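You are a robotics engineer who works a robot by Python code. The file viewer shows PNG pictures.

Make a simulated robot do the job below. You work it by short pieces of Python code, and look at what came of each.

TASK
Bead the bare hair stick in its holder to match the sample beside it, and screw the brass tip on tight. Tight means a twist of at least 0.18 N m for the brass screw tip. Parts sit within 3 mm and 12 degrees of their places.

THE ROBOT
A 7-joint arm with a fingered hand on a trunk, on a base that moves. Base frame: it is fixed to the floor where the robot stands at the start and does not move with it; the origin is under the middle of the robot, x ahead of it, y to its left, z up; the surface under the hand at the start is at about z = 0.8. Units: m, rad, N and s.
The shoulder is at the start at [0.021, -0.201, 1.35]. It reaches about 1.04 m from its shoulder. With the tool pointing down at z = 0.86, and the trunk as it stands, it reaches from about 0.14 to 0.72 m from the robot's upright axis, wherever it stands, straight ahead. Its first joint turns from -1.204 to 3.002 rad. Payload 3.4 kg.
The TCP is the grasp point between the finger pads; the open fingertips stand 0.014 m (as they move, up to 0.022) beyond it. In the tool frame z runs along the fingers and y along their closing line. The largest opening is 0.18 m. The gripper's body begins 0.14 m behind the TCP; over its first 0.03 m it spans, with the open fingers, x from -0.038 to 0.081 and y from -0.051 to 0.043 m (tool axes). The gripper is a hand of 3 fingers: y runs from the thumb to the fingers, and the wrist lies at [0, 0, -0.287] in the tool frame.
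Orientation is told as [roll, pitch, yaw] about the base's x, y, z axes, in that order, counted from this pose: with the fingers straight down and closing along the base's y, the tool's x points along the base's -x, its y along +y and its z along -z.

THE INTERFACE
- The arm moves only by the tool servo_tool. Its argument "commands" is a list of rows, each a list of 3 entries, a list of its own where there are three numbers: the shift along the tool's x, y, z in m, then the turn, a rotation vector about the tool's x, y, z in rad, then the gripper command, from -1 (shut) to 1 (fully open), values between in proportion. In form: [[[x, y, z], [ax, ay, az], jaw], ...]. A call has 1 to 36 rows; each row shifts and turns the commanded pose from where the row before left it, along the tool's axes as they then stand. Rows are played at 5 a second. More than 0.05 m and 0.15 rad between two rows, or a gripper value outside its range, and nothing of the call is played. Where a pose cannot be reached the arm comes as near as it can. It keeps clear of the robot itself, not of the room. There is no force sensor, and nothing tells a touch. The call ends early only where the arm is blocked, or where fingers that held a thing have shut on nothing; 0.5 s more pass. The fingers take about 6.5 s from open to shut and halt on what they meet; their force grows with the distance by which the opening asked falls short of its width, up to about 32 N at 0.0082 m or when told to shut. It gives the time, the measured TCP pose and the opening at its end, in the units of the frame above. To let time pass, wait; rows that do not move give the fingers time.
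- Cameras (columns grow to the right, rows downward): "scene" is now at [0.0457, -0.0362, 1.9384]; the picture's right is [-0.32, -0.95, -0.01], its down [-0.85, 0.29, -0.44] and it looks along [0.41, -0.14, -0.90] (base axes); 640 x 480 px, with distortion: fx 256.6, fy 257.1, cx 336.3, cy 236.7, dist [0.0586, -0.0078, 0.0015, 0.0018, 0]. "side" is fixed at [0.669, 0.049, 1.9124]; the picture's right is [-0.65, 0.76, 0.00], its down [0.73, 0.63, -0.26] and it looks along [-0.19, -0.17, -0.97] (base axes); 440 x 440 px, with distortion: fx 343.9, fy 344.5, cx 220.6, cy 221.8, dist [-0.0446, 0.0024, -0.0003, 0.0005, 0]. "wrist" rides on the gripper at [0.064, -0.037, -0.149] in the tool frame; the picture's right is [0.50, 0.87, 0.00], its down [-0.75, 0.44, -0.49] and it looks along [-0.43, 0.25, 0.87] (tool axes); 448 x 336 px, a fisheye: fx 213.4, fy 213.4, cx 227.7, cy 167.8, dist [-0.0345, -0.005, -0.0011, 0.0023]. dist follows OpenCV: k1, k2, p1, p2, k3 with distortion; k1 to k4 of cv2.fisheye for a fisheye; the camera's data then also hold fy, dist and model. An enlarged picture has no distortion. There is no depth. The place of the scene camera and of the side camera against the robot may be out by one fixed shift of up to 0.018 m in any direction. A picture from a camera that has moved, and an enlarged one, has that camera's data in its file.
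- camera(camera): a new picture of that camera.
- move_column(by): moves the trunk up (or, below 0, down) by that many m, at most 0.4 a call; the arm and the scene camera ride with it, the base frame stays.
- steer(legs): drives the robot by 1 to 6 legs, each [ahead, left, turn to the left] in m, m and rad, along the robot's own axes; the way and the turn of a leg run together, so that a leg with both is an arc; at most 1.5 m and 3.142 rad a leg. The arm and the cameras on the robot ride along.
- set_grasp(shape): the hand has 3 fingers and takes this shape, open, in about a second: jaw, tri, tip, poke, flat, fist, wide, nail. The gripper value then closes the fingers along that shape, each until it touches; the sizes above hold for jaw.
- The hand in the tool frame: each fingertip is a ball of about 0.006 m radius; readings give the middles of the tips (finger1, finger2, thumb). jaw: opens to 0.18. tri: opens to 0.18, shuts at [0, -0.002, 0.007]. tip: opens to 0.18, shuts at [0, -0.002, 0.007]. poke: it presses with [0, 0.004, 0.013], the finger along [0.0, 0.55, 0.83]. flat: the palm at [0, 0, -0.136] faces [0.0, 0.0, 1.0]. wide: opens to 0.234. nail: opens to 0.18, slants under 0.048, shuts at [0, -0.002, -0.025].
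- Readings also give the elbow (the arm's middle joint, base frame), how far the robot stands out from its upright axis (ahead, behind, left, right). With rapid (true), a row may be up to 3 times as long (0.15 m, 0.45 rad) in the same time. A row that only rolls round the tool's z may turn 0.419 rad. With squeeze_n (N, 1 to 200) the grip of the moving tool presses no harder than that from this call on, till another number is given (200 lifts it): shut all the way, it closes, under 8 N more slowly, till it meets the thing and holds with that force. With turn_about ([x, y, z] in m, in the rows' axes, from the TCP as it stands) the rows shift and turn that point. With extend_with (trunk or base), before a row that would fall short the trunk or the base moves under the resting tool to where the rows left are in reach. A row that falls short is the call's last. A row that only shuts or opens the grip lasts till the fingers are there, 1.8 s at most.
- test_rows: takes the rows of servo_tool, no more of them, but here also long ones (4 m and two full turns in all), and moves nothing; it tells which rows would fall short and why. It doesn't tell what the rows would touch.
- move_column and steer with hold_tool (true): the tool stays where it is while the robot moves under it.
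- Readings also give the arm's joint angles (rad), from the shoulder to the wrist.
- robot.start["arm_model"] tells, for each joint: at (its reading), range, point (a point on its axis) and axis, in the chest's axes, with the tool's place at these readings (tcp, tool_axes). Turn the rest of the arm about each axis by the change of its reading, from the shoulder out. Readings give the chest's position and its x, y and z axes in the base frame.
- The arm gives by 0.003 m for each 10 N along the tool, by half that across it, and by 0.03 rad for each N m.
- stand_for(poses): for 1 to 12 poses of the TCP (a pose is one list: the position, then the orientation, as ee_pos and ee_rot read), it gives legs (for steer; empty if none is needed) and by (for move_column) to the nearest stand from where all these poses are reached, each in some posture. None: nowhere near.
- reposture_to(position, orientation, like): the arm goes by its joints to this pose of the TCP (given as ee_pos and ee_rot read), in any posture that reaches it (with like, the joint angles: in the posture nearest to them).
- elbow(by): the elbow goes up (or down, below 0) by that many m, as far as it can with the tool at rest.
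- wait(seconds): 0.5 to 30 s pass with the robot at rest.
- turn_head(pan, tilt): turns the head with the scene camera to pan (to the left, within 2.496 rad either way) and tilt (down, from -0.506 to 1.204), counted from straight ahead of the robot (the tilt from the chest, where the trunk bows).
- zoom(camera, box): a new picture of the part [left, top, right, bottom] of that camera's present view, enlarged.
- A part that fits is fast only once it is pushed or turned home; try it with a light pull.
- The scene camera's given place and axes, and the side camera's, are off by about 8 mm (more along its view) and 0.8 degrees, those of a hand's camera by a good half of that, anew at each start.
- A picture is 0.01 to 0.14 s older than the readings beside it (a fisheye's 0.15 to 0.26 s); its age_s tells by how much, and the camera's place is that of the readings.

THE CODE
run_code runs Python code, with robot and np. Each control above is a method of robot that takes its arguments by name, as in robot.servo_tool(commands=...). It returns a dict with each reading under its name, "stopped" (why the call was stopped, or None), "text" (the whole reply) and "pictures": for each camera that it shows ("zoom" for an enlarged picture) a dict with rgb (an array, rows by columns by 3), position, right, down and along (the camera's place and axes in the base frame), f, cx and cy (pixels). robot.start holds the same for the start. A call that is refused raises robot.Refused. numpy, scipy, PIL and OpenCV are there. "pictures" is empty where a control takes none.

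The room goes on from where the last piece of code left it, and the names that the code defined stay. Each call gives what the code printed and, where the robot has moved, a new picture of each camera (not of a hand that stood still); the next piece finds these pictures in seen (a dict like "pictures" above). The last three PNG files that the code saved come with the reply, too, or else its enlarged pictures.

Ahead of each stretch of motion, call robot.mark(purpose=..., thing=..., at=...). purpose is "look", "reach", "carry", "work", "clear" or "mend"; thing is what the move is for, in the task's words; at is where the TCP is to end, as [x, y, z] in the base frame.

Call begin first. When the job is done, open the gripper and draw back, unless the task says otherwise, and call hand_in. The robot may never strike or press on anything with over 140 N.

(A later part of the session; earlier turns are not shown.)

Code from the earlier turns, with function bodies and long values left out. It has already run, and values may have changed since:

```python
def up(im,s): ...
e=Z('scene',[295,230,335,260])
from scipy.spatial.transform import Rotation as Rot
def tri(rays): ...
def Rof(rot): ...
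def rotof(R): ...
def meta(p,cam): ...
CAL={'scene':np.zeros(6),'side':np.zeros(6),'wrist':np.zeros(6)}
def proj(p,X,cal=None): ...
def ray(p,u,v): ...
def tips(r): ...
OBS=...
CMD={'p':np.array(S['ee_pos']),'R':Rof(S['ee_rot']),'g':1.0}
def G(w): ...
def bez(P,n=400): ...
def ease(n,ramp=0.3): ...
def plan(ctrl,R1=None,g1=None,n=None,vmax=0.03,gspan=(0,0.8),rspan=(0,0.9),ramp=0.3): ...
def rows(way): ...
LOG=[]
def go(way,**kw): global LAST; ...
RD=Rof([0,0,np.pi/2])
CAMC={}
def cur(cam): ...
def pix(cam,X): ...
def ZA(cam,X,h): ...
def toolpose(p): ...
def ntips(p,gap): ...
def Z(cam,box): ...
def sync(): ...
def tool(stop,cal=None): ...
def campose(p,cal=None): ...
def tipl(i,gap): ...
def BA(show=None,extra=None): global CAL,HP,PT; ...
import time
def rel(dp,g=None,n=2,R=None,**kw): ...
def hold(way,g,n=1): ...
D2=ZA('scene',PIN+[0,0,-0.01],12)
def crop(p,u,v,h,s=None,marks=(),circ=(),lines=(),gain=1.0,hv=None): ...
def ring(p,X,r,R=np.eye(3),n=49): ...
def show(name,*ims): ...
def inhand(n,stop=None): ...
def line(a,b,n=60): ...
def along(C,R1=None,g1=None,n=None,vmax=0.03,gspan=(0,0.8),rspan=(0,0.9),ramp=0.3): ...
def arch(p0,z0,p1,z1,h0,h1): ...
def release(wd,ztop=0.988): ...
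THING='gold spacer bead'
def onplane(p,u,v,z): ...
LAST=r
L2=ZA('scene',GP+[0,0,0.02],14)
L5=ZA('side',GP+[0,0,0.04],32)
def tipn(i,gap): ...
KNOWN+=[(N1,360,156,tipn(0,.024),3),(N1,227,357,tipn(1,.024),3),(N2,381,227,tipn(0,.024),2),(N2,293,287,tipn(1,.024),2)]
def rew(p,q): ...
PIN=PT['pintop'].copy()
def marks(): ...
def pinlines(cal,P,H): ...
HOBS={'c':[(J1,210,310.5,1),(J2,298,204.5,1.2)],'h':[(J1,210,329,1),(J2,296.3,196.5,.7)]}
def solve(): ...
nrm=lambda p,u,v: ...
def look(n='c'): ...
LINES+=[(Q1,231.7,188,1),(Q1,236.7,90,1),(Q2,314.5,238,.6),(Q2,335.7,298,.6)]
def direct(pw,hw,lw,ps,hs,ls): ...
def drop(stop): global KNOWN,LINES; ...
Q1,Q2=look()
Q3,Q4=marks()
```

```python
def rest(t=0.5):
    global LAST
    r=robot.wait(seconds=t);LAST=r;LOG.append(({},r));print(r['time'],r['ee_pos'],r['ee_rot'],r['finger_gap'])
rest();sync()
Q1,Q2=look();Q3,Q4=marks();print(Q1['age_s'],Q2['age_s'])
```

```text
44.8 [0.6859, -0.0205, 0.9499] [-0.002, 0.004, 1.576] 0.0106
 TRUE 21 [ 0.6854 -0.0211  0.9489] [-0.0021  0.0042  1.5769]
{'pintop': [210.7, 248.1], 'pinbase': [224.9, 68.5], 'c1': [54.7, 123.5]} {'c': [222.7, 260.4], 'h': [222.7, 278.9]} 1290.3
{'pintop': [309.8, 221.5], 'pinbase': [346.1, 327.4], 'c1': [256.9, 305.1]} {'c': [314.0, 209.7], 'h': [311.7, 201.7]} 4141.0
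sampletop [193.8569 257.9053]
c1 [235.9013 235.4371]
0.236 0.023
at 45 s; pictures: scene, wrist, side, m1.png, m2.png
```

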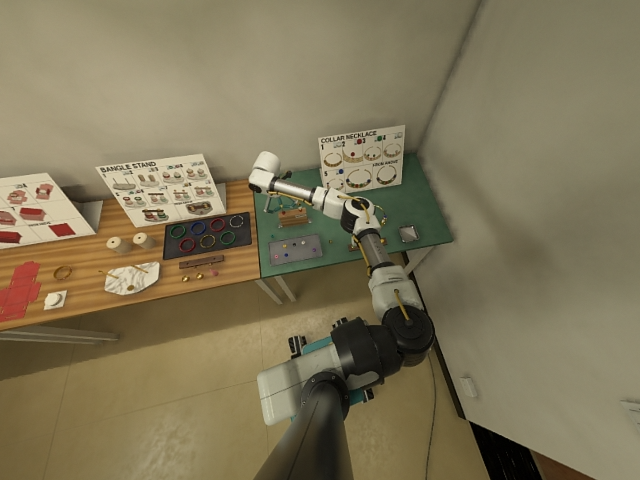

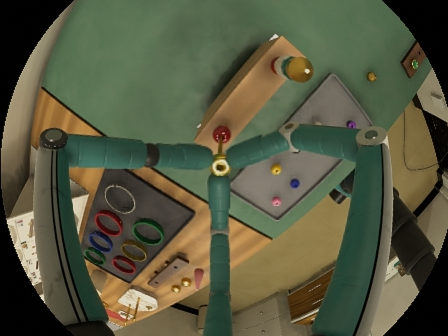

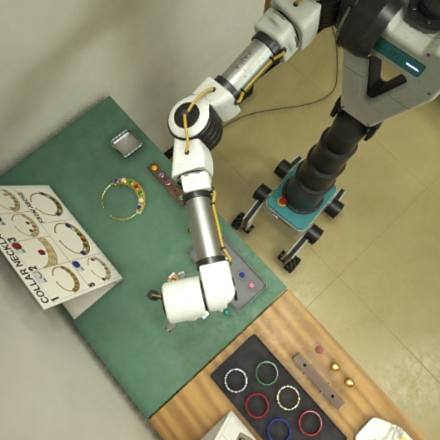

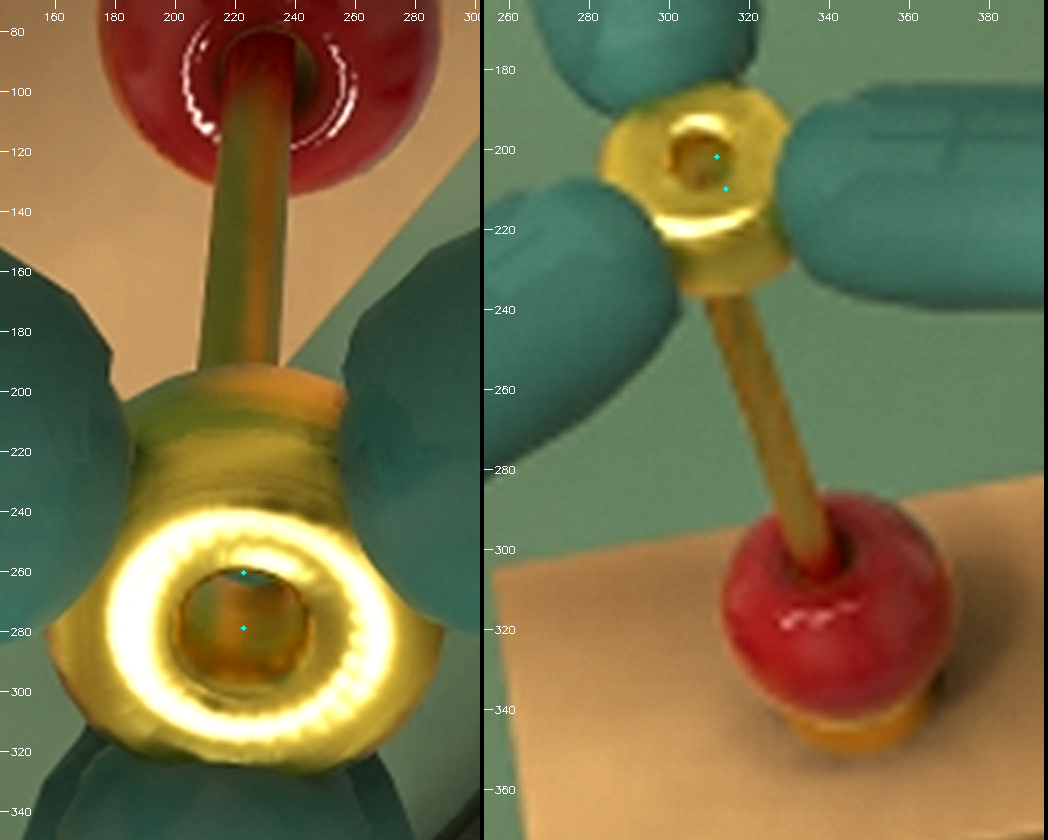

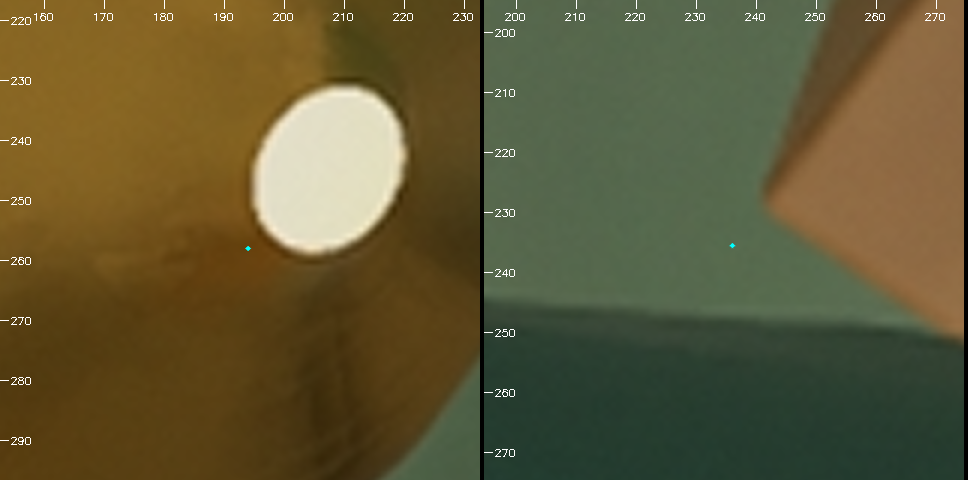

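```python
LINES+=[(Q1,221.2,188,1),(Q1,228,90,1),(Q2,314.8,238,.6),(Q2,336,298,.6)]
OBS['sampletop']+=[(Q3,207.5,245,1.5)];OBS['c1']+=[(Q4,240,228.5,1.5),(Q2,255.8,305.5)]
HOBS['c']+=[(Q1,222.7,260,1),(Q2,309.7,210.3,1.2)];HOBS['h']+=[(Q1,222.5,278.3,1),(Q2,307.8,202.3,.7)]
solve()
print(direct(Q1,(222.5,278.3),(221.2,188),Q2,(307.8,202.3),(314.8,238)))
for cm,rr in LOG[-5:]: print(rr['ee_pos'],rr['joint angles'])
```

```text
cost 92.47317819513009 516
wrist [ 0.005   0.0047  0.0068 -0.0014  0.0005  0.0021]
('t', 21) [ 0.0004  0.0013 -0.0004  0.0006  0.0005  0.0002]
('s', 21) [-0.     -0.     -0.0001]
pintop [ 0.6857 -0.0187  0.9662] [(-0.7, -0.9), (0.2, -0.5), (0.3, -0.0), (-0.1, 0.1), (0.7, -0.8), (-0.2, 0.2)]
in hand c [-0.0002  0.0004 -0.0233] [(-0.0, -0.1), (1.3, -0.3), (-0.1, 0.2), (-0.6, 0.4)]
in hand h [-0.      0.0005 -0.0275] [(-0.0, -0.3), (0.7, -0.4), (0.1, 0.2), (-1.0, 0.4)]
lines [ 0.1  0.1 -0.1 -0.1  0.9  0.6 -0.1 -0.1 -0.9 -0. ]
c - pintop (mm) [-0.3855 -0.7967  5.5066]
h - pintop (mm) [-0.4449 -0.9337  9.7144]
normals [[0.9, 0.44], [0.03, -1.0]] lateral mm [-0.79  1.37]
[-0.2141 -1.376 ]
[0.5172, -0.0215, 0.7942] [0.998, 0.415, -1.545, 1.674, 1.018, -1.428, -2.197]
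[0.6889, -0.0191, 0.9532] [1.279, 0.182, -1.351, 1.141, 1.23, -1.595, -2.225]
[0.6887, -0.0192, 0.9505] [1.276, 0.183, -1.353, 1.141, 1.229, -1.592, -2.225]
[0.6859, -0.0205, 0.95] [1.274, 0.188, -1.351, 1.15, 1.229, -1.593, -2.224]
[0.6859, -0.0205, 0.9499] [1.274, 0.188, -1.351, 1.15, 1.229, -1.593, -2.224]
at 45 s; pictures: none, as the robot has not moved
```

```python
def settle(way,n=2): return way+[way[-1]]*n
p0=CMD['p'];Rr=CMD['R']
way=[(p0+[0.0003,0.00105,-dz],Rr,-1) for dz in (0,0.0007,0.0025,0.005,0.008)]
r=go(settle(way));sync()
U1,U2=look()
```

```text
t 46.3 stopped None 
 cmd [ 0.6857 -0.02    0.9409] [-0.0021  0.0042  1.5769] 
 got [0.6872, -0.0186, 0.9409] [-0.002, 0.004, 1.576] gap 0.0113 
 tips [[0.0096, 0.0058, -0.0252], [-0.0097, 0.0058, -0.0252], [-0.0003, -0.0097, -0.0258]] 
 q [1.264, 0.182, -1.356, 1.136, 1.22, -1.58, -2.227] elbow [0.3896, -0.2404, 1.2361] chest [0.0071, -0.0039, 1.349]
 TRUE 22 [ 0.6864 -0.0184  0.9392] [-0.0023  0.0043  1.5762]
{'pintop': [226.0, 273.8], 'pinbase': [236.7, 79.1], 'c1': [58.4, 136.6]} {'c': [222.6, 260.2], 'h': [222.6, 278.5]} 1290.3
{'pintop': [309.5, 221.2], 'pinbase': [345.9, 327.3], 'c1': [256.8, 305.1]} {'c': [309.8, 228.1], 'h': [307.5, 220.2]} 4141.0
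at 46 s; pictures: scene, wrist, side, m1.png
```

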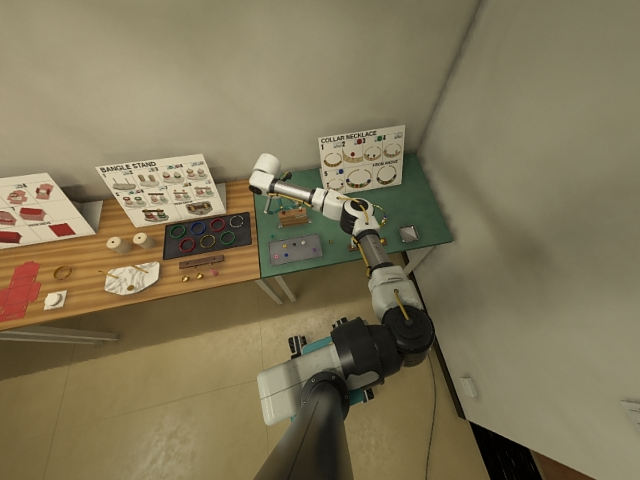

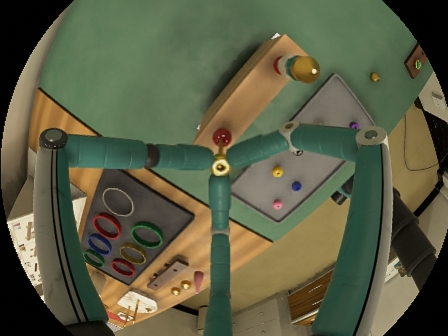

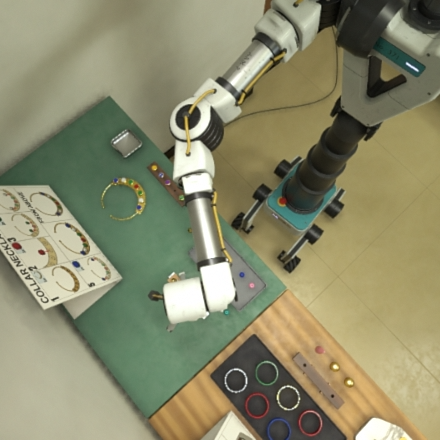

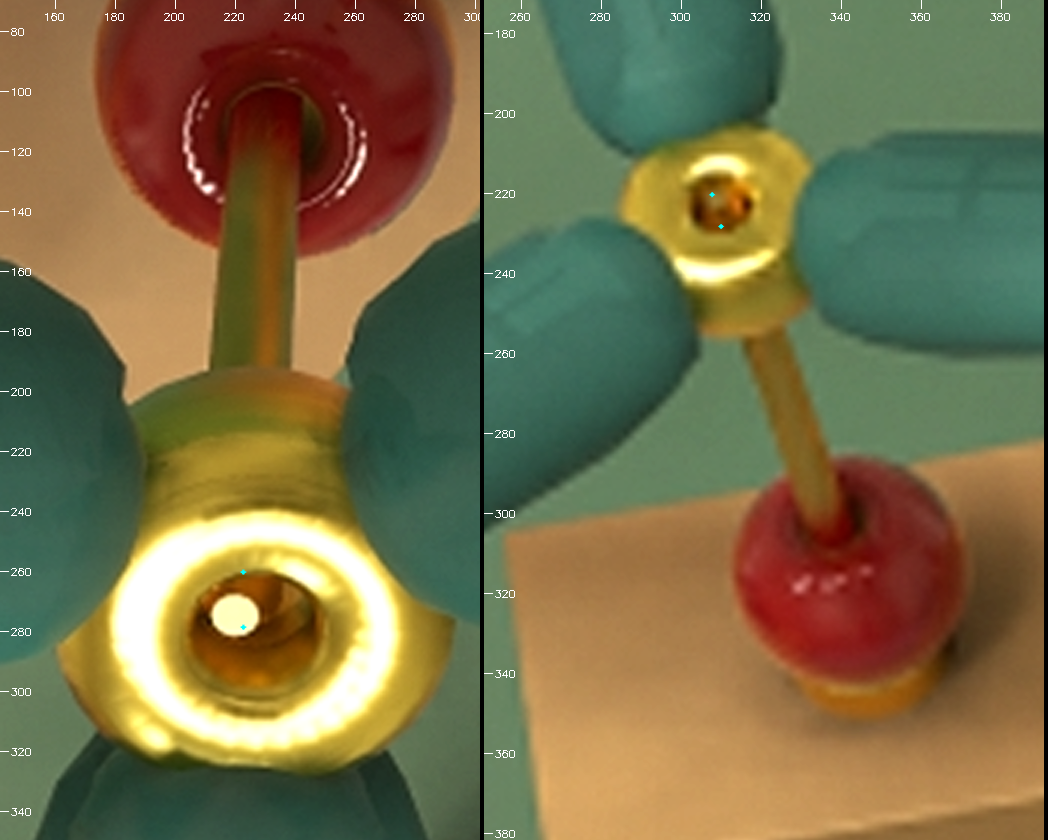

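```python
p0=CMD['p']
r=go(settle(plan([p0+[0.0007,0.0003,-0.008],p0+[0.0007,0.0003,-0.0345]],n=6),1));sync()
V1=ZA('wrist',inhand('c'),60);V2=ZA('scene',PIN+[0,-0.02,-0.02],13)
o,R,_=tool(13)
X,e_=tri([ray(L2,146,368),ray(L5,412,203)]);print('knuckle',R.T@(X-o),e_)
def onfinger(p,u,v,i,lat):
    o,R,_=tool(p['stop']);rad=np.array([[.866,.5,0],[-.866,.5,0],[0,-1,0]])[i];n=np.cross([0,0,1],rad)
    c_,d_=ray(p,u,v);c_=R.T@(c_-o);d_=R.T@d_;lat=abs(lat)*np.sign(c_@n);x=c_+d_*(lat-c_@n)/(d_@n);return x@rad,x[2]
print('nail',onfinger(L2,218,354,1,.007),onfinger(L2,146,368,1,.009),onfinger(L2,503,199,0,.007),onfinger(L2,572,135,0,.009))
print('jaw',onfinger(D2,183,228,1,.007),onfinger(D2,98,169,1,.009),onfinger(D2,410,161,0,.007),onfinger(D2,440,68,0,.009))
```

```text
t 48.3 stopped None 
 cmd [ 0.6871 -0.0181  0.9047] [-0.0023  0.0043  1.5762] 
 got [0.687, -0.0187, 0.9069] [-0.002, 0.003, 1.579] gap 0.0122 
 tips [[0.0096, 0.0058, -0.0252], [-0.0094, 0.0051, -0.0258], [0.0002, -0.0115, -0.0257]] 
 q [1.234, 0.162, -1.389, 1.082, 1.21, -1.52, -2.25] elbow [0.3867, -0.2284, 1.2269] chest [0.007, -0.0038, 1.3493]
 TRUE 23 [ 0.685  -0.0197  0.9054] [-0.0017  0.0048  1.5785]
knuckle [-0.0682  0.0374 -0.0654] [0.004436424972028053, 0.004436424972028052]
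nail (np.float64(0.05533592172871551), np.float64(-0.03982530478121893)) (np.float64(0.07933086933749221), np.float64(-0.08839614152658526)) (np.float64(0.05594029639505619), np.float64(-0.04095225719262463)) (np.float64(0.0790587990170177), np.float64(-0.0898453861294164))
jaw (np.float64(0.040257617874401984), np.float64(-0.02291322898824555)) (np.float64(0.056568894186621255), np.float64(-0.07339980849428707)) (np.float64(0.03891827099540539), np.float64(-0.022073980965257922)) (np.float64(0.05604016140100158), np.float64(-0.07370945734243828))
at 48 s; pictures: scene, wrist, side, 183_zoom.png, 185_zoom.png
```

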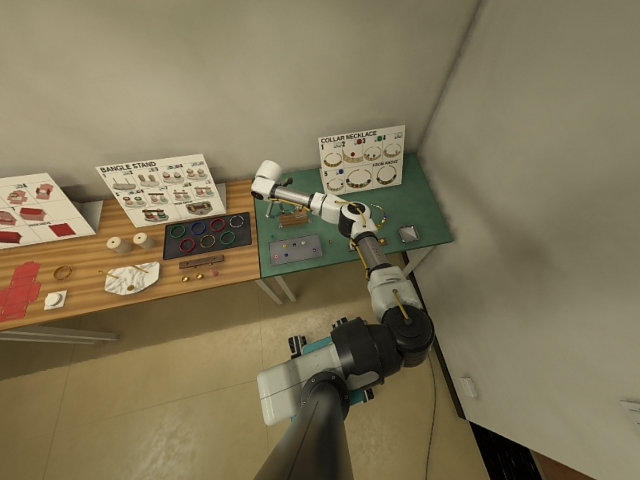

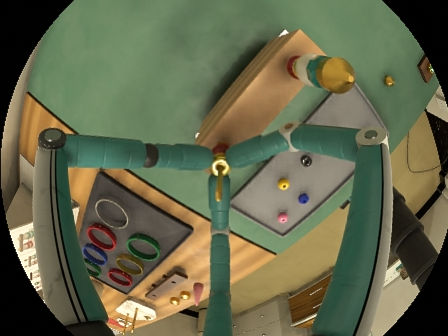

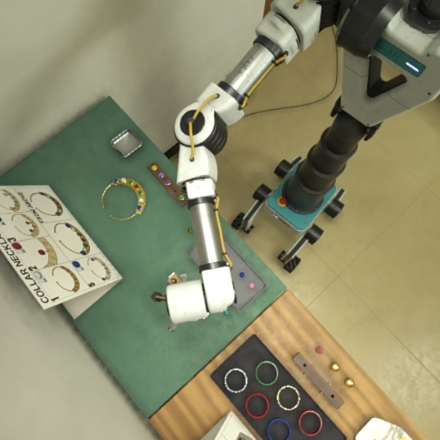

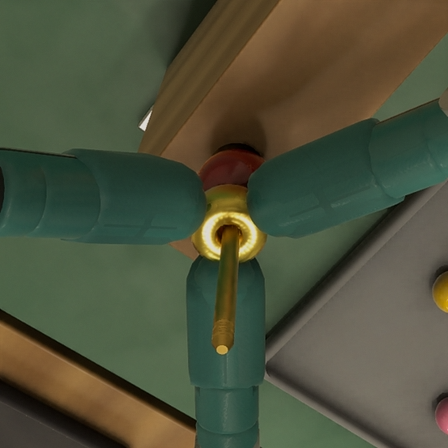

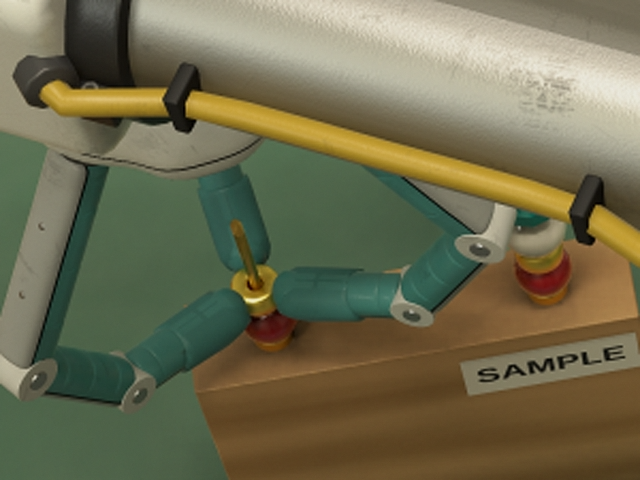

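```python
def handpts(gap):
    dr=(gap-0.024)/2;P=[]
    for rad in np.array([[.866,.5,0],[-.866,.5,0],[0,-1,0]]):
        J=[rad*(r_+k*dr)+[0,0,z_] for r_,z_,k in ((.018,-.025,1),(.0555,-.040,1),(.079,-.089,.8),(.03,-.15,0))]
        for (a_,b_),rr in zip(zip(J,J[1:]),(.0075,.009,.011)): P+=[np.r_[q,rr] for q in np.linspace(a_,b_,14)]
    P+=[np.r_[.072,-.042,-.16,.024]]
    return np.array(P)
def clear(way,gap,skip=(),dense=6):
    Hn=handpts(gap);best={}
    c4=PT['c4'];ex=PT['c1']-c4;ey=PT['c3']-c4;lx,ly=np.linalg.norm(ex),np.linalg.norm(ey);ex/=lx;ey/=ly
    cyl={'pin':(PT['pintop'],.0015),'sample':(PT['sampletop'],.009),'black':(PT['blackh'],.0075),'blue':(PT['blueh'],.008),'yellow':(PT['yellowh'],.008),'pink':(PT['pink']+[0,0,.007],.008),'purple':(PURP,.0075)}
    prev=(CMD['p'],CMD['R'])
    for q,Q,g in way:
        for t in np.linspace(0,1,dense):
            o=prev[0]*(1-t)+q*t;R=prev[1]@Rot.from_rotvec(Rot.from_matrix(prev[1].T@Q).as_rotvec()*t).as_matrix()
            X=o+Hn[:,:3]@R.T;rr=Hn[:,3]
            a_=(X-c4)@ex;b_=(X-c4)@ey
            ds={'holder':np.sqrt(np.maximum(0,np.maximum(-a_,a_-lx))**2+np.maximum(0,np.maximum(-b_,b_-ly))**2+np.maximum(0,X[:,2]-c4[2])**2)-rr}
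            for k,(c_,r_) in cyl.items(): ds[k]=np.hypot(np.maximum(0,np.linalg.norm(X[:,:2]-c_[:2],axis=1)-r_),np.maximum(0,X[:,2]-c_[2]))-rr
            for k,v in ds.items(): best[k]=min(best.get(k,1),v.min())
        prev=(q,Q)
    print('clearance mm',{k:round(float(v)*1000,1) for k,v in best.items()});return min(v for k,v in best.items() if k not in skip)
PURP=onplane(e,293,306,.8157)
RW=Rof([0,0,np.radians(118)]);tg=np.r_[PT['whiteh'][:2],0.8125-0.025+0.003]
p0=CMD['p']
way=along(arch(p0,0.962,tg,0.84,1.03,1.02),RW,G(0.028),rspan=(0.25,0.75),n=17)
if clear(way,0.028)>0.005:
    robot.mark(purpose='clear',thing=THING,at=[p0[0],p0[1],0.962])
    go([(p0-[0,0,0.0012],CMD['R'],G(0.028))])
    THING='white bead';robot.mark(purpose='reach',thing=THING,at=(tg-[0,0,.003]).tolist())
    r=go(settle(along(arch(CMD['p'],0.962,tg,0.84,1.03,1.02),RW,rspan=(0.25,0.75),n=17),1));sync()
    W1=ZA('wrist',PT['white'],44);W2=ZA('scene',PT['white'],12);W3=ZA('side',PIN,26)
    o,R,_=tool(len(LOG))
    for p in (W1,W2): print({k:proj(p,PT[k]).round(1).tolist() for k in ('white','whiteh')},[proj(p,o+R@tipn(i,.028)).round(0).tolist() for i in range(3)])
```

```text
clearance mm {'holder': 18.7, 'pin': 10.2, 'sample': 12.3, 'black': 21.2, 'blue': 51.4, 'yellow': 57.3, 'pink': 95.0, 'purple': 35.8}
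t 49.1 stopped None 
 cmd [ 0.685  -0.0197  0.9042] [-0.0017  0.0048  1.5785] 
 got [0.6873, -0.0192, 0.9064] [-0.002, 0.003, 1.577] gap 0.0174 
 tips [[0.0122, 0.0073, -0.0242], [-0.0127, 0.0076, -0.025], [0.0003, -0.0133, -0.0256]] 
 q [1.236, 0.164, -1.393, 1.082, 1.211, -1.517, -2.25] elbow [0.3876, -0.2313, 1.2268] chest [0.007, -0.0037, 1.3494]
t 53.0 stopped None 
 cmd [ 0.5557 -0.0663  0.7905] [0.     0.     2.0595] 
 got [0.5595, -0.0666, 0.7924] [0.002, -0.002, 2.056] gap 0.0274 
 tips [[0.0164, 0.0098, -0.0249], [-0.0181, 0.01, -0.0247], [0.0003, -0.0198, -0.0249]] 
 q [1.014, 0.454, -1.504, 1.571, 1.061, -1.395, -2.48] elbow [0.3261, -0.3405, 1.1593] chest [0.0059, -0.0042, 1.3481]
 TRUE 25 [ 0.5587 -0.064   0.7909] [-0.0019 -0.0009  2.0567]
{'white': [227.3, 227.4], 'whiteh': [226.1, 256.8]} [[336.0, 162.0], [203.0, 356.0], [61.0, 163.0]]
{'white': [324.4, 234.2], 'whiteh': [321.4, 223.5]} [[378.0, 206.0], [295.0, 283.0], [267.0, 182.0]]
at 53 s; pictures: scene, wrist, side, 190_zoom.png, 192_zoom.png, 194_zoom.png
```

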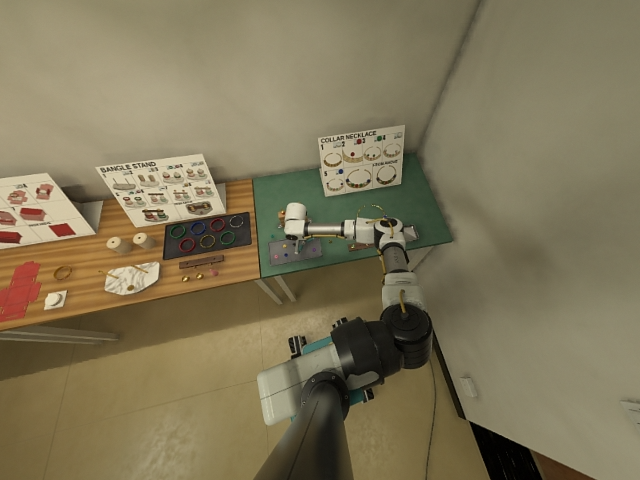

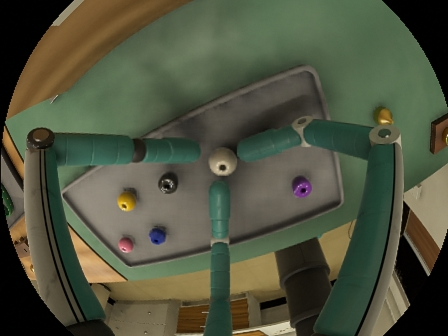

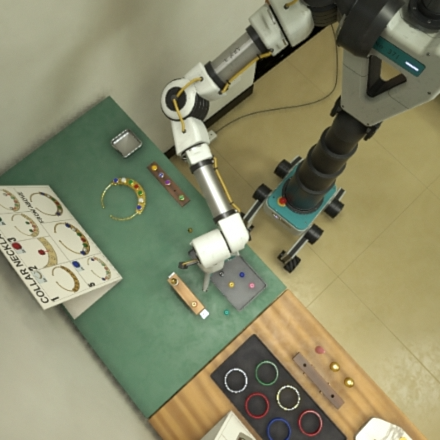

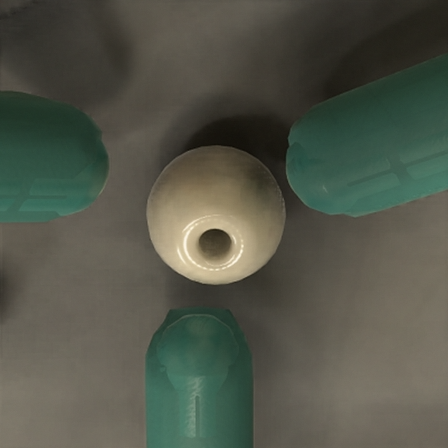

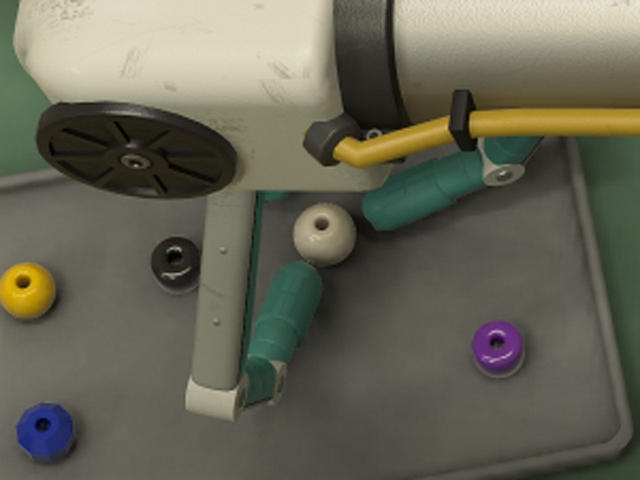

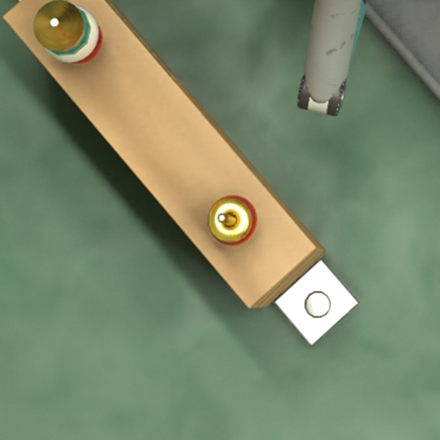

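```python
HOBS={};HP={}
OBS['white']+=[(W1,216,215,1.5),(W2,324.5,234.5)];OBS['whiteh']+=[(W1,215,243.5,1.5),(W2,321,223.5)]
OBS['blueh']+=[(W2,42.5,425)];OBS['yellowh']+=[(W2,22.5,282)]
KNOWN+=[(W1,333,165,tipn(0,.0274),3),(W1,199,358,tipn(1,.0274),3),(W1,62,165,tipn(2,.0274),3),(W2,382,208,tipn(0,.0274),2),(W2,301,281,tipn(1,.0274),2)]
BA(show=['white','whiteh'],extra=pinlines)
o,R,_=tool(len(LOG));dW=PT['white']-(o+R@[0,0,-.025]);print('tips middle',o+R@[0,0,-.025],dW)
```

```text
cost 92.90256452418859 525
wrist [ 0.005   0.0047  0.0069 -0.0015  0.0003  0.0016]
('t', 25) [-0.0014 -0.0006  0.0013  0.0001 -0.0001  0.    ]
('s', 25) [0.0001 0.0001 0.    ]
white [ 0.5559 -0.0662  0.8118] [(-0.0, -0.2), (-0.1, 0.6), (-0.1, -0.2), (0.1, -0.0), (0.0, 0.5), (0.1, -0.1)]
whiteh [ 0.5559 -0.0662  0.8198] [(0.4, 0.1), (-0.3, 0.4), (-0.2, -0.2), (-0.3, 0.3), (0.3, -1.4), (-0.4, 0.7), (-0.5, 0.9), (0.7, 0.2)]
tips middle [ 0.5573 -0.0647  0.8172] [-0.0014 -0.0015 -0.0054]
at 53 s; pictures: none, as the robot has not moved
```

```python
r=go(hold(rel(dW,n=3),-1,3),squeeze_n=5);sync()
X1=ZA('wrist',PT['white'],40);X2=ZA('scene',PT['white'],12)
o,R,_=tool(len(LOG))
for p in (X1,X2): print({k:proj(p,PT[k]).round(1).tolist() for k in ('white','whiteh')},proj(p,o+R@[0,0,-.025]),proj(p,o+R@[0,0,-.033]))
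```

```text
t 55.0 stopped None 
 cmd [ 0.5573 -0.0655  0.7855] [-0.0019 -0.0009  2.0567] 
 got [0.5564, -0.0686, 0.7856] [0.0, -0.002, 2.054] gap 0.0165 
 tips [[0.0121, 0.0063, -0.0252], [-0.0123, 0.0069, -0.0248], [-0.0006, -0.0148, -0.0268]] 
 q [1.004, 0.457, -1.51, 1.569, 1.052, -1.384, -2.478] elbow [0.3271, -0.3409, 1.1558] chest [0.0057, -0.0041, 1.3481]
 TRUE 26 [ 0.5547 -0.067   0.784 ] [-0.0007 -0.0023  2.0548]
{'white': [224.9, 223.2], 'whiteh': [221.5, 258.4]} [237.3066 215.3274] [235.1334 249.571 ]
{'white': [324.8, 234.0], 'whiteh': [321.8, 223.2]} [329.6155 240.1111] [326.8568 229.3397]
at 55 s; pictures: scene, wrist, side, 198_zoom.png, 200_zoom.png
```

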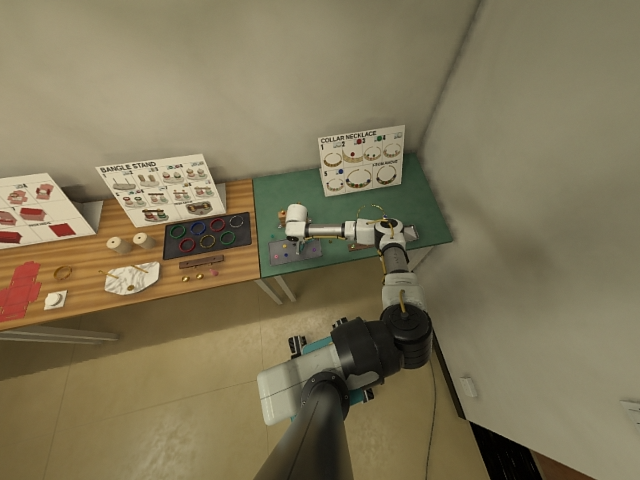

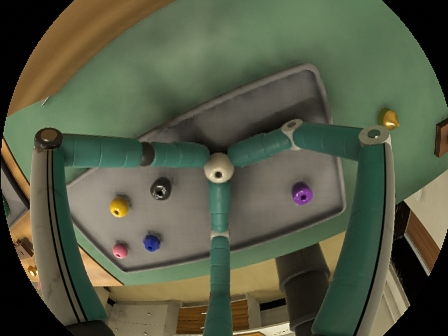

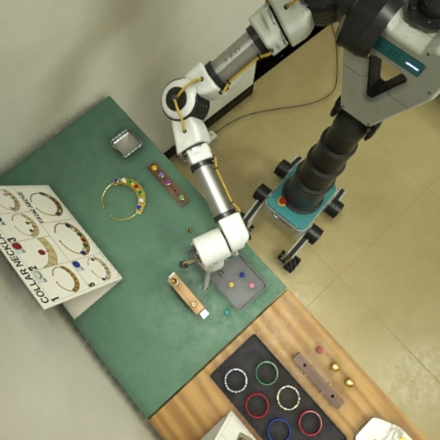

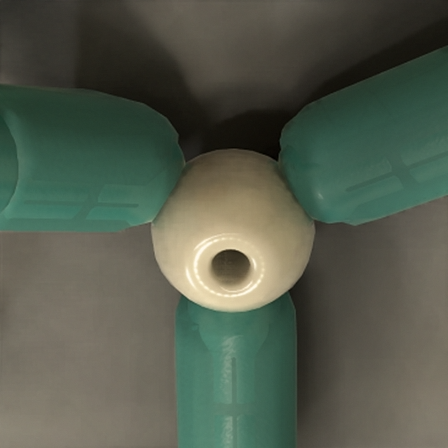

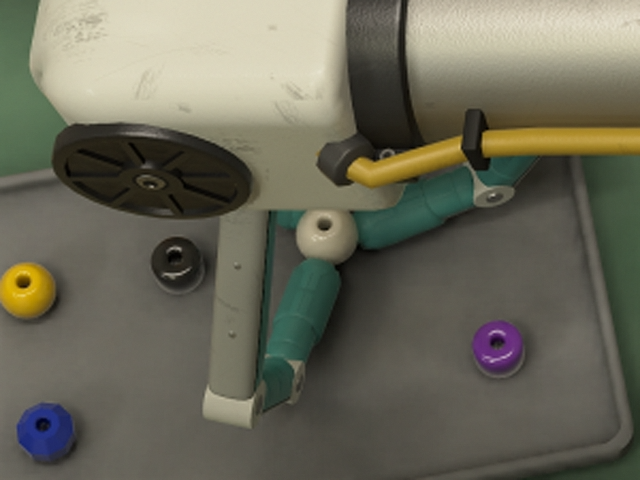

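```python
PIN=PT['pintop'].copy()
HP={'c':np.array([0,0,-0.027]),'h':np.array([0,0,-0.035])}
tg=np.r_[PIN[:2],0.9505]
way=along(arch(CMD['p'],0.86,tg,0.962,1.0,1.03),RD,n=18,rspan=(0.35,0.8),ramp=0.4)
if clear(way,0.017)>0.005:
    robot.mark(purpose='carry',thing=THING,at=[PIN[0],PIN[1],0.913])
    r=go(settle(way));sync()
    Y1,Y2=look();Y3,Y4=marks()
```

```text
clearance mm {'holder': 26.9, 'pin': 8.6, 'sample': 18.6, 'black': 21.6, 'blue': 53.0, 'yellow': 57.0, 'pink': 96.8, 'purple': 34.2}
t 59.2 stopped None 
 cmd [ 0.6858 -0.0186  0.9505] [0.     0.     1.5708] 
 got [0.6876, -0.0192, 0.9533] [-0.003, 0.001, 1.575] gap 0.0151 
 tips [[0.0119, 0.0053, -0.0237], [-0.0114, 0.0075, -0.0248], [-0.0006, -0.0148, -0.0268]] 
 q [1.283, 0.187, -1.353, 1.148, 1.236, -1.593, -2.222] elbow [0.3901, -0.2407, 1.2416] chest [0.0051, -0.0033, 1.3473]
 TRUE 27 [ 0.687  -0.0178  0.9531] [-0.0037  0.0018  1.5764]
{'pintop': [241.4, 200.8], 'pinbase': [250.0, 32.4], 'c1': [81.5, 87.8]} {'c': [225.2, 262.0], 'h': [222.7, 301.4]} 1292.7
{'pintop': [309.0, 219.7], 'pinbase': [345.5, 325.9], 'c1': [256.3, 303.7]} {'c': [295.7, 190.1], 'h': [290.2, 174.5]} 4141.0
sampletop [191.4685 263.3575]
c1 [231.0157 231.0513]
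at 59 s; pictures: scene, wrist, side, m1.png, m2.png
```

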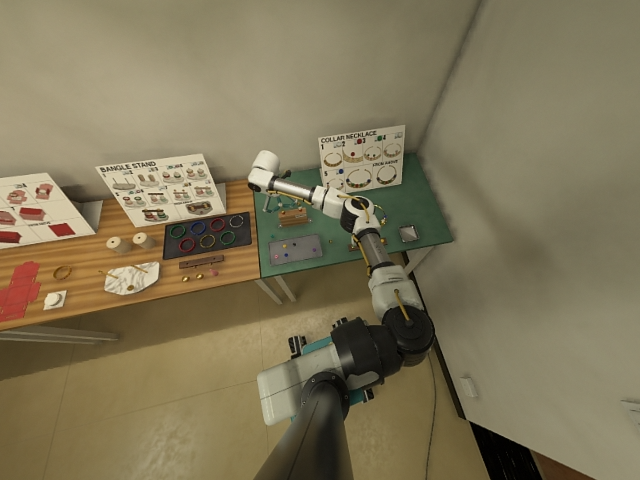

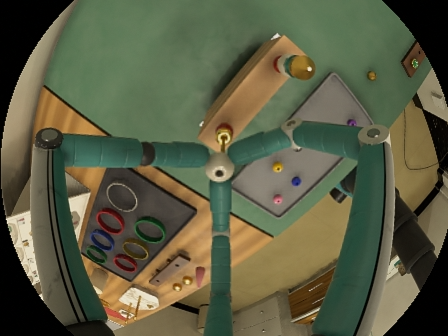

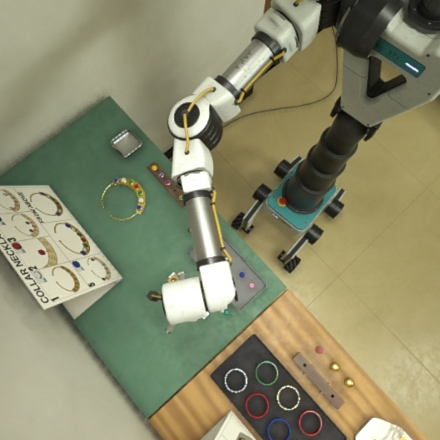

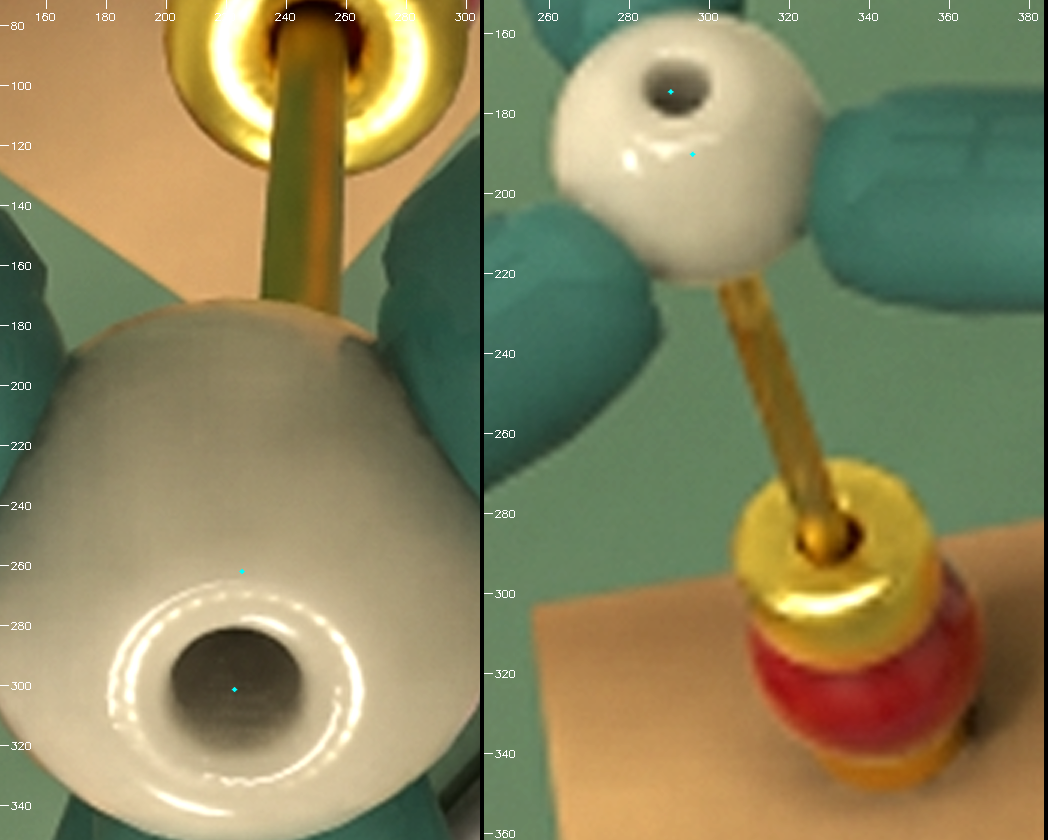

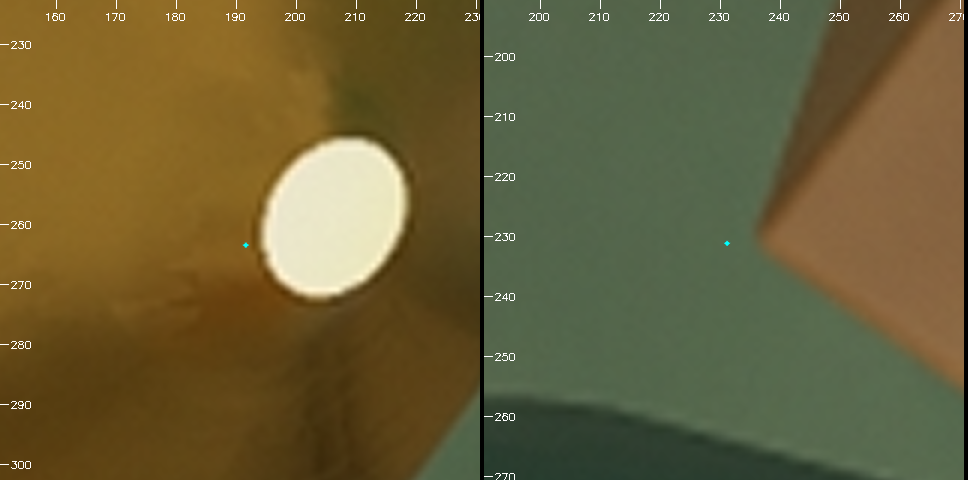

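```python
LINES+=[(Y1,245,168,1),(Y1,248.7,90,1),(Y2,309.3,226,.6),(Y2,328,280,.6)]
OBS['sampletop']+=[(Y3,206.5,259,1.5)];OBS['c1']+=[(Y4,235,230.5,1.5),(Y2,255.3,303.5)]
HOBS={'c':[(Y1,225.5,261.5,1.5),(Y2,295,188.5,.7)],'h':[(Y1,223,301.5,1),(Y2,291.7,173.3,.7)]}
solve()
print(direct(Y1,(225.5,261.5),(245,168),Y2,(295,188.5),(309.3,226)))
print('lower mouth',(2*inhand('c')-inhand('h')-PT['pintop'])*1000)
show('m1',crop(Y1,225,261,110,s=3,circ=[(225.5,261.5,91)]),crop(Y2,295,188,50,s=6,circ=[(295,188.5,34)]))
```

```text
cost 103.13397637756148 558
wrist [ 0.0051  0.0046  0.007  -0.0018 -0.0002  0.0014]
('t', 27) [ 0.      0.0005 -0.0015  0.0015 -0.0004  0.0011]
('s', 27) [ 0.     -0.0003  0.    ]
pintop [ 0.6858 -0.0186  0.9661] [(-0.8, -0.7), (0.3, -0.3), (0.4, 0.1), (-0.1, 0.2), (0.6, -0.6), (-0.3, 0.4)]
in hand c [ 0.0009 -0.0005 -0.0288] [(-0.6, 0.5), (0.4, 0.1)]
in hand h [ 0.0011 -0.0004 -0.0368] [(0.6, -0.4), (-1.1, -0.2)]
lines [ 0.1  0.1 -0.4 -0.3  0.3  0.  -0.3 -0.2 -0.2  0.7  0.3  0.6 -0.5 -0.3]
c - pintop (mm) [ 1.6155  0.388  14.2429]
h - pintop (mm) [ 1.5221  0.2377 22.2395]
normals [[0.89, 0.45], [0.03, -1.0]] lateral mm [ 1.52 -0.35]
[1.5008 0.3968]
lower mouth [1.7089 0.5383 6.2464]
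at 59 s; pictures: m1.png
```

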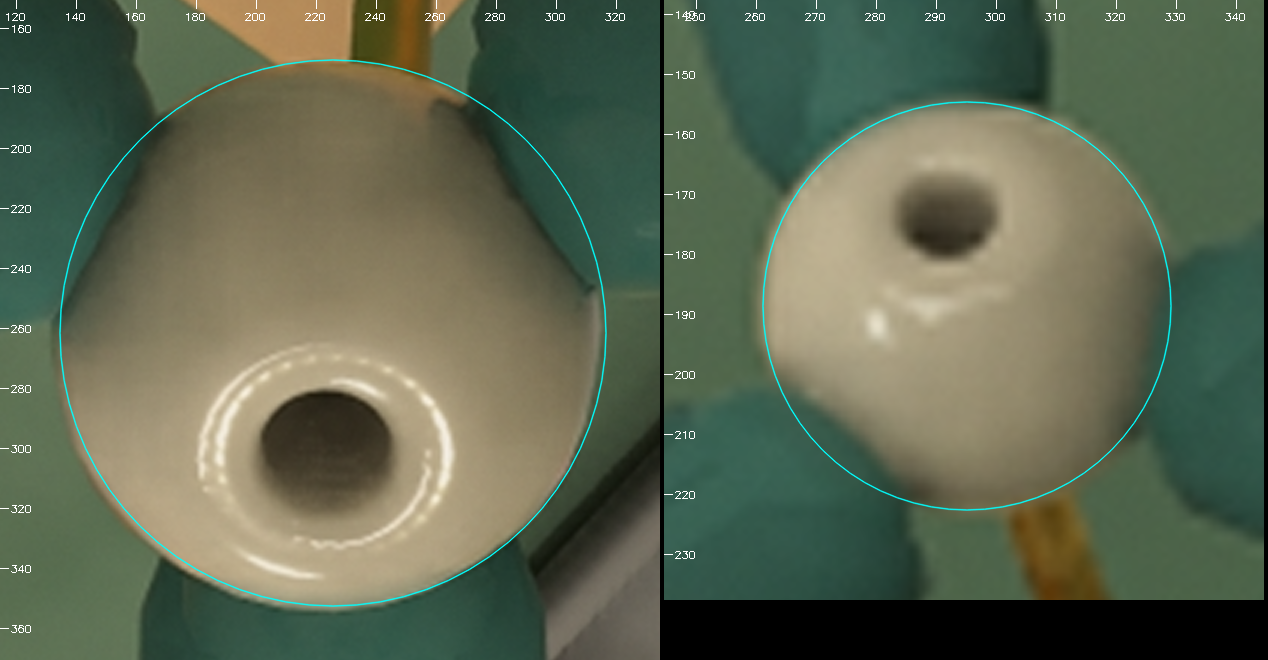

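```python
r=go(settle(rel([-0.0017,-0.0005,-0.0042],n=2)));sync()
def look(n='c',hw=100):
    E1=ZA('wrist',inhand(n)+[0,0,-0.008],36);E2=ZA('scene',PIN+[0,0,-0.01],12)
    for p in (E1,E2): print({k:proj(p,PT[k]).round(1).tolist() for k in ('pintop','pinbase','c1')},{k:proj(p,inhand(k)).round(1).tolist() for k in HP},p['f'])
    show('m1',crop(E1,*proj(E1,inhand(n))+[0,-40],hw,hv=140,s=3,marks=[proj(E1,inhand(k)) for k in HP],gain=1.2),crop(E2,*(proj(E2,inhand(n))+proj(E2,PT['pinbase']))/2-[6,8],70,hv=105,s=4,marks=[proj(E2,inhand(k)) for k in HP],gain=1.3))
    return E1,E2
Y1,Y2=look()
```

```text
t 60.0 stopped None 
 cmd [ 0.6853 -0.0183  0.9489] [-0.0037  0.0018  1.5764] 
 got [0.6863, -0.0193, 0.9478] [-0.003, 0.001, 1.575] gap 0.0152 
 tips [[0.0119, 0.0054, -0.0248], [-0.0111, 0.006, -0.025], [-0.0006, -0.0148, -0.0268]] 
 q [1.276, 0.19, -1.354, 1.154, 1.232, -1.588, -2.22] elbow [0.3905, -0.2406, 1.2419] chest [0.0051, -0.0033, 1.3473]
 TRUE 28 [ 0.6841 -0.0181  0.9486] [-0.0047 -0.0003  1.5775]
{'pintop': [215.9, 209.8], 'pinbase': [232.3, 34.2], 'c1': [61.1, 90.2]} {'c': [224.9, 262.0], 'h': [223.6, 301.1]} 1292.7
{'pintop': [308.5, 219.7], 'pinbase': [345.0, 325.7], 'c1': [256.0, 303.5]} {'c': [303.9, 201.3], 'h': [299.1, 185.8]} 4141.0
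at 60 s; pictures: scene, wrist, side, m1.png
```

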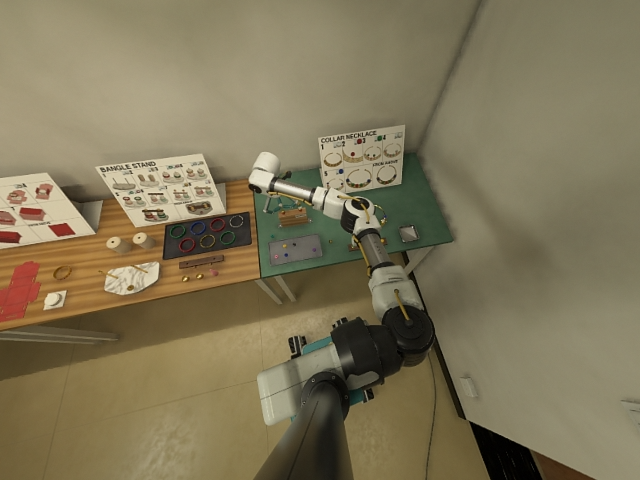

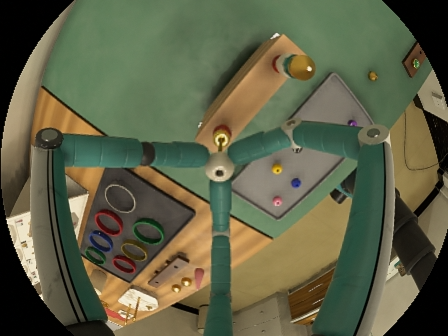

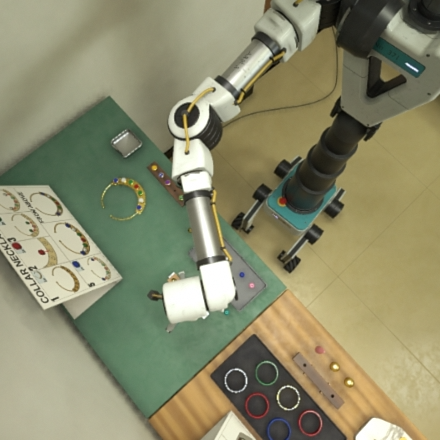

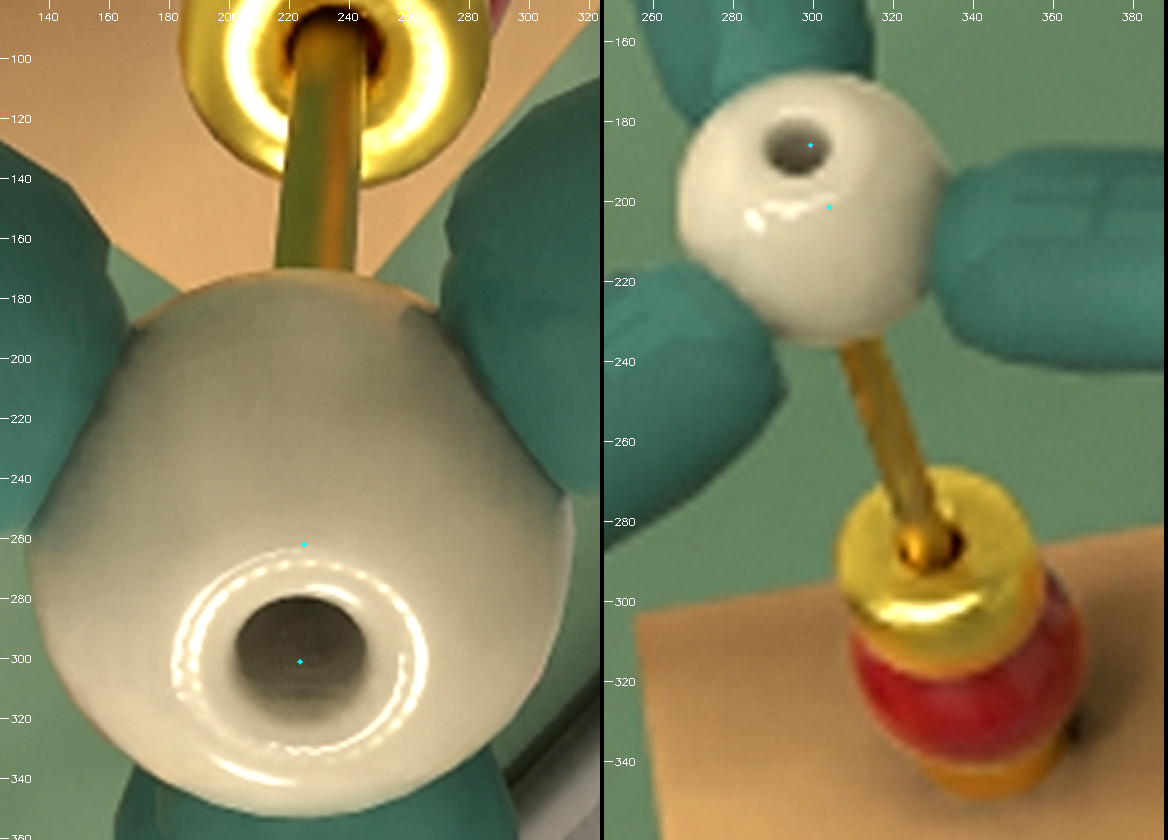

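```python
dd=direct(Y1,(223.7,261),(229,168),Y2,(300,201.3),(312.5,238));print(dd)
assert np.abs(dd).max()<0.7
p0=CMD['p'];Rr=CMD['R']
way=[(p0+[-dd[0]/1000,-dd[1]/1000,-dz],Rr,-1) for dz in (0.001,0.003,0.006,0.009,0.012)]
r=go(settle(way));sync()
Y1,Y2=look()
```

```text
normals [[0.9, 0.43], [0.03, -1.0]] lateral mm [-0.2   0.04]
[-0.2029 -0.0484]
t 61.7 stopped None 
 cmd [ 0.6843 -0.0181  0.9366] [-0.0047 -0.0003  1.5775] 
 got [0.686, -0.019, 0.9366] [-0.003, 0.001, 1.575] gap 0.0152 
 tips [[0.0119, 0.0054, -0.0248], [-0.0128, 0.0057, -0.0249], [-0.0006, -0.0148, -0.0268]] 
 q [1.262, 0.183, -1.361, 1.134, 1.222, -1.569, -2.229] elbow [0.388, -0.238, 1.2357] chest [0.0051, -0.0034, 1.3473]
 TRUE 29 [ 0.6857 -0.0192  0.9345] [-0.0025 -0.0005  1.5746]
{'pintop': [219.8, 288.1], 'pinbase': [235.4, 79.3], 'c1': [54.0, 137.2]} {'c': [224.9, 262.0], 'h': [223.6, 301.1]} 1292.7
{'pintop': [308.8, 219.9], 'pinbase': [345.2, 325.9], 'c1': [256.2, 303.7]} {'c': [315.6, 222.5], 'h': [311.0, 207.3]} 4141.0
at 62 s; pictures: scene, wrist, side, m1.png
```

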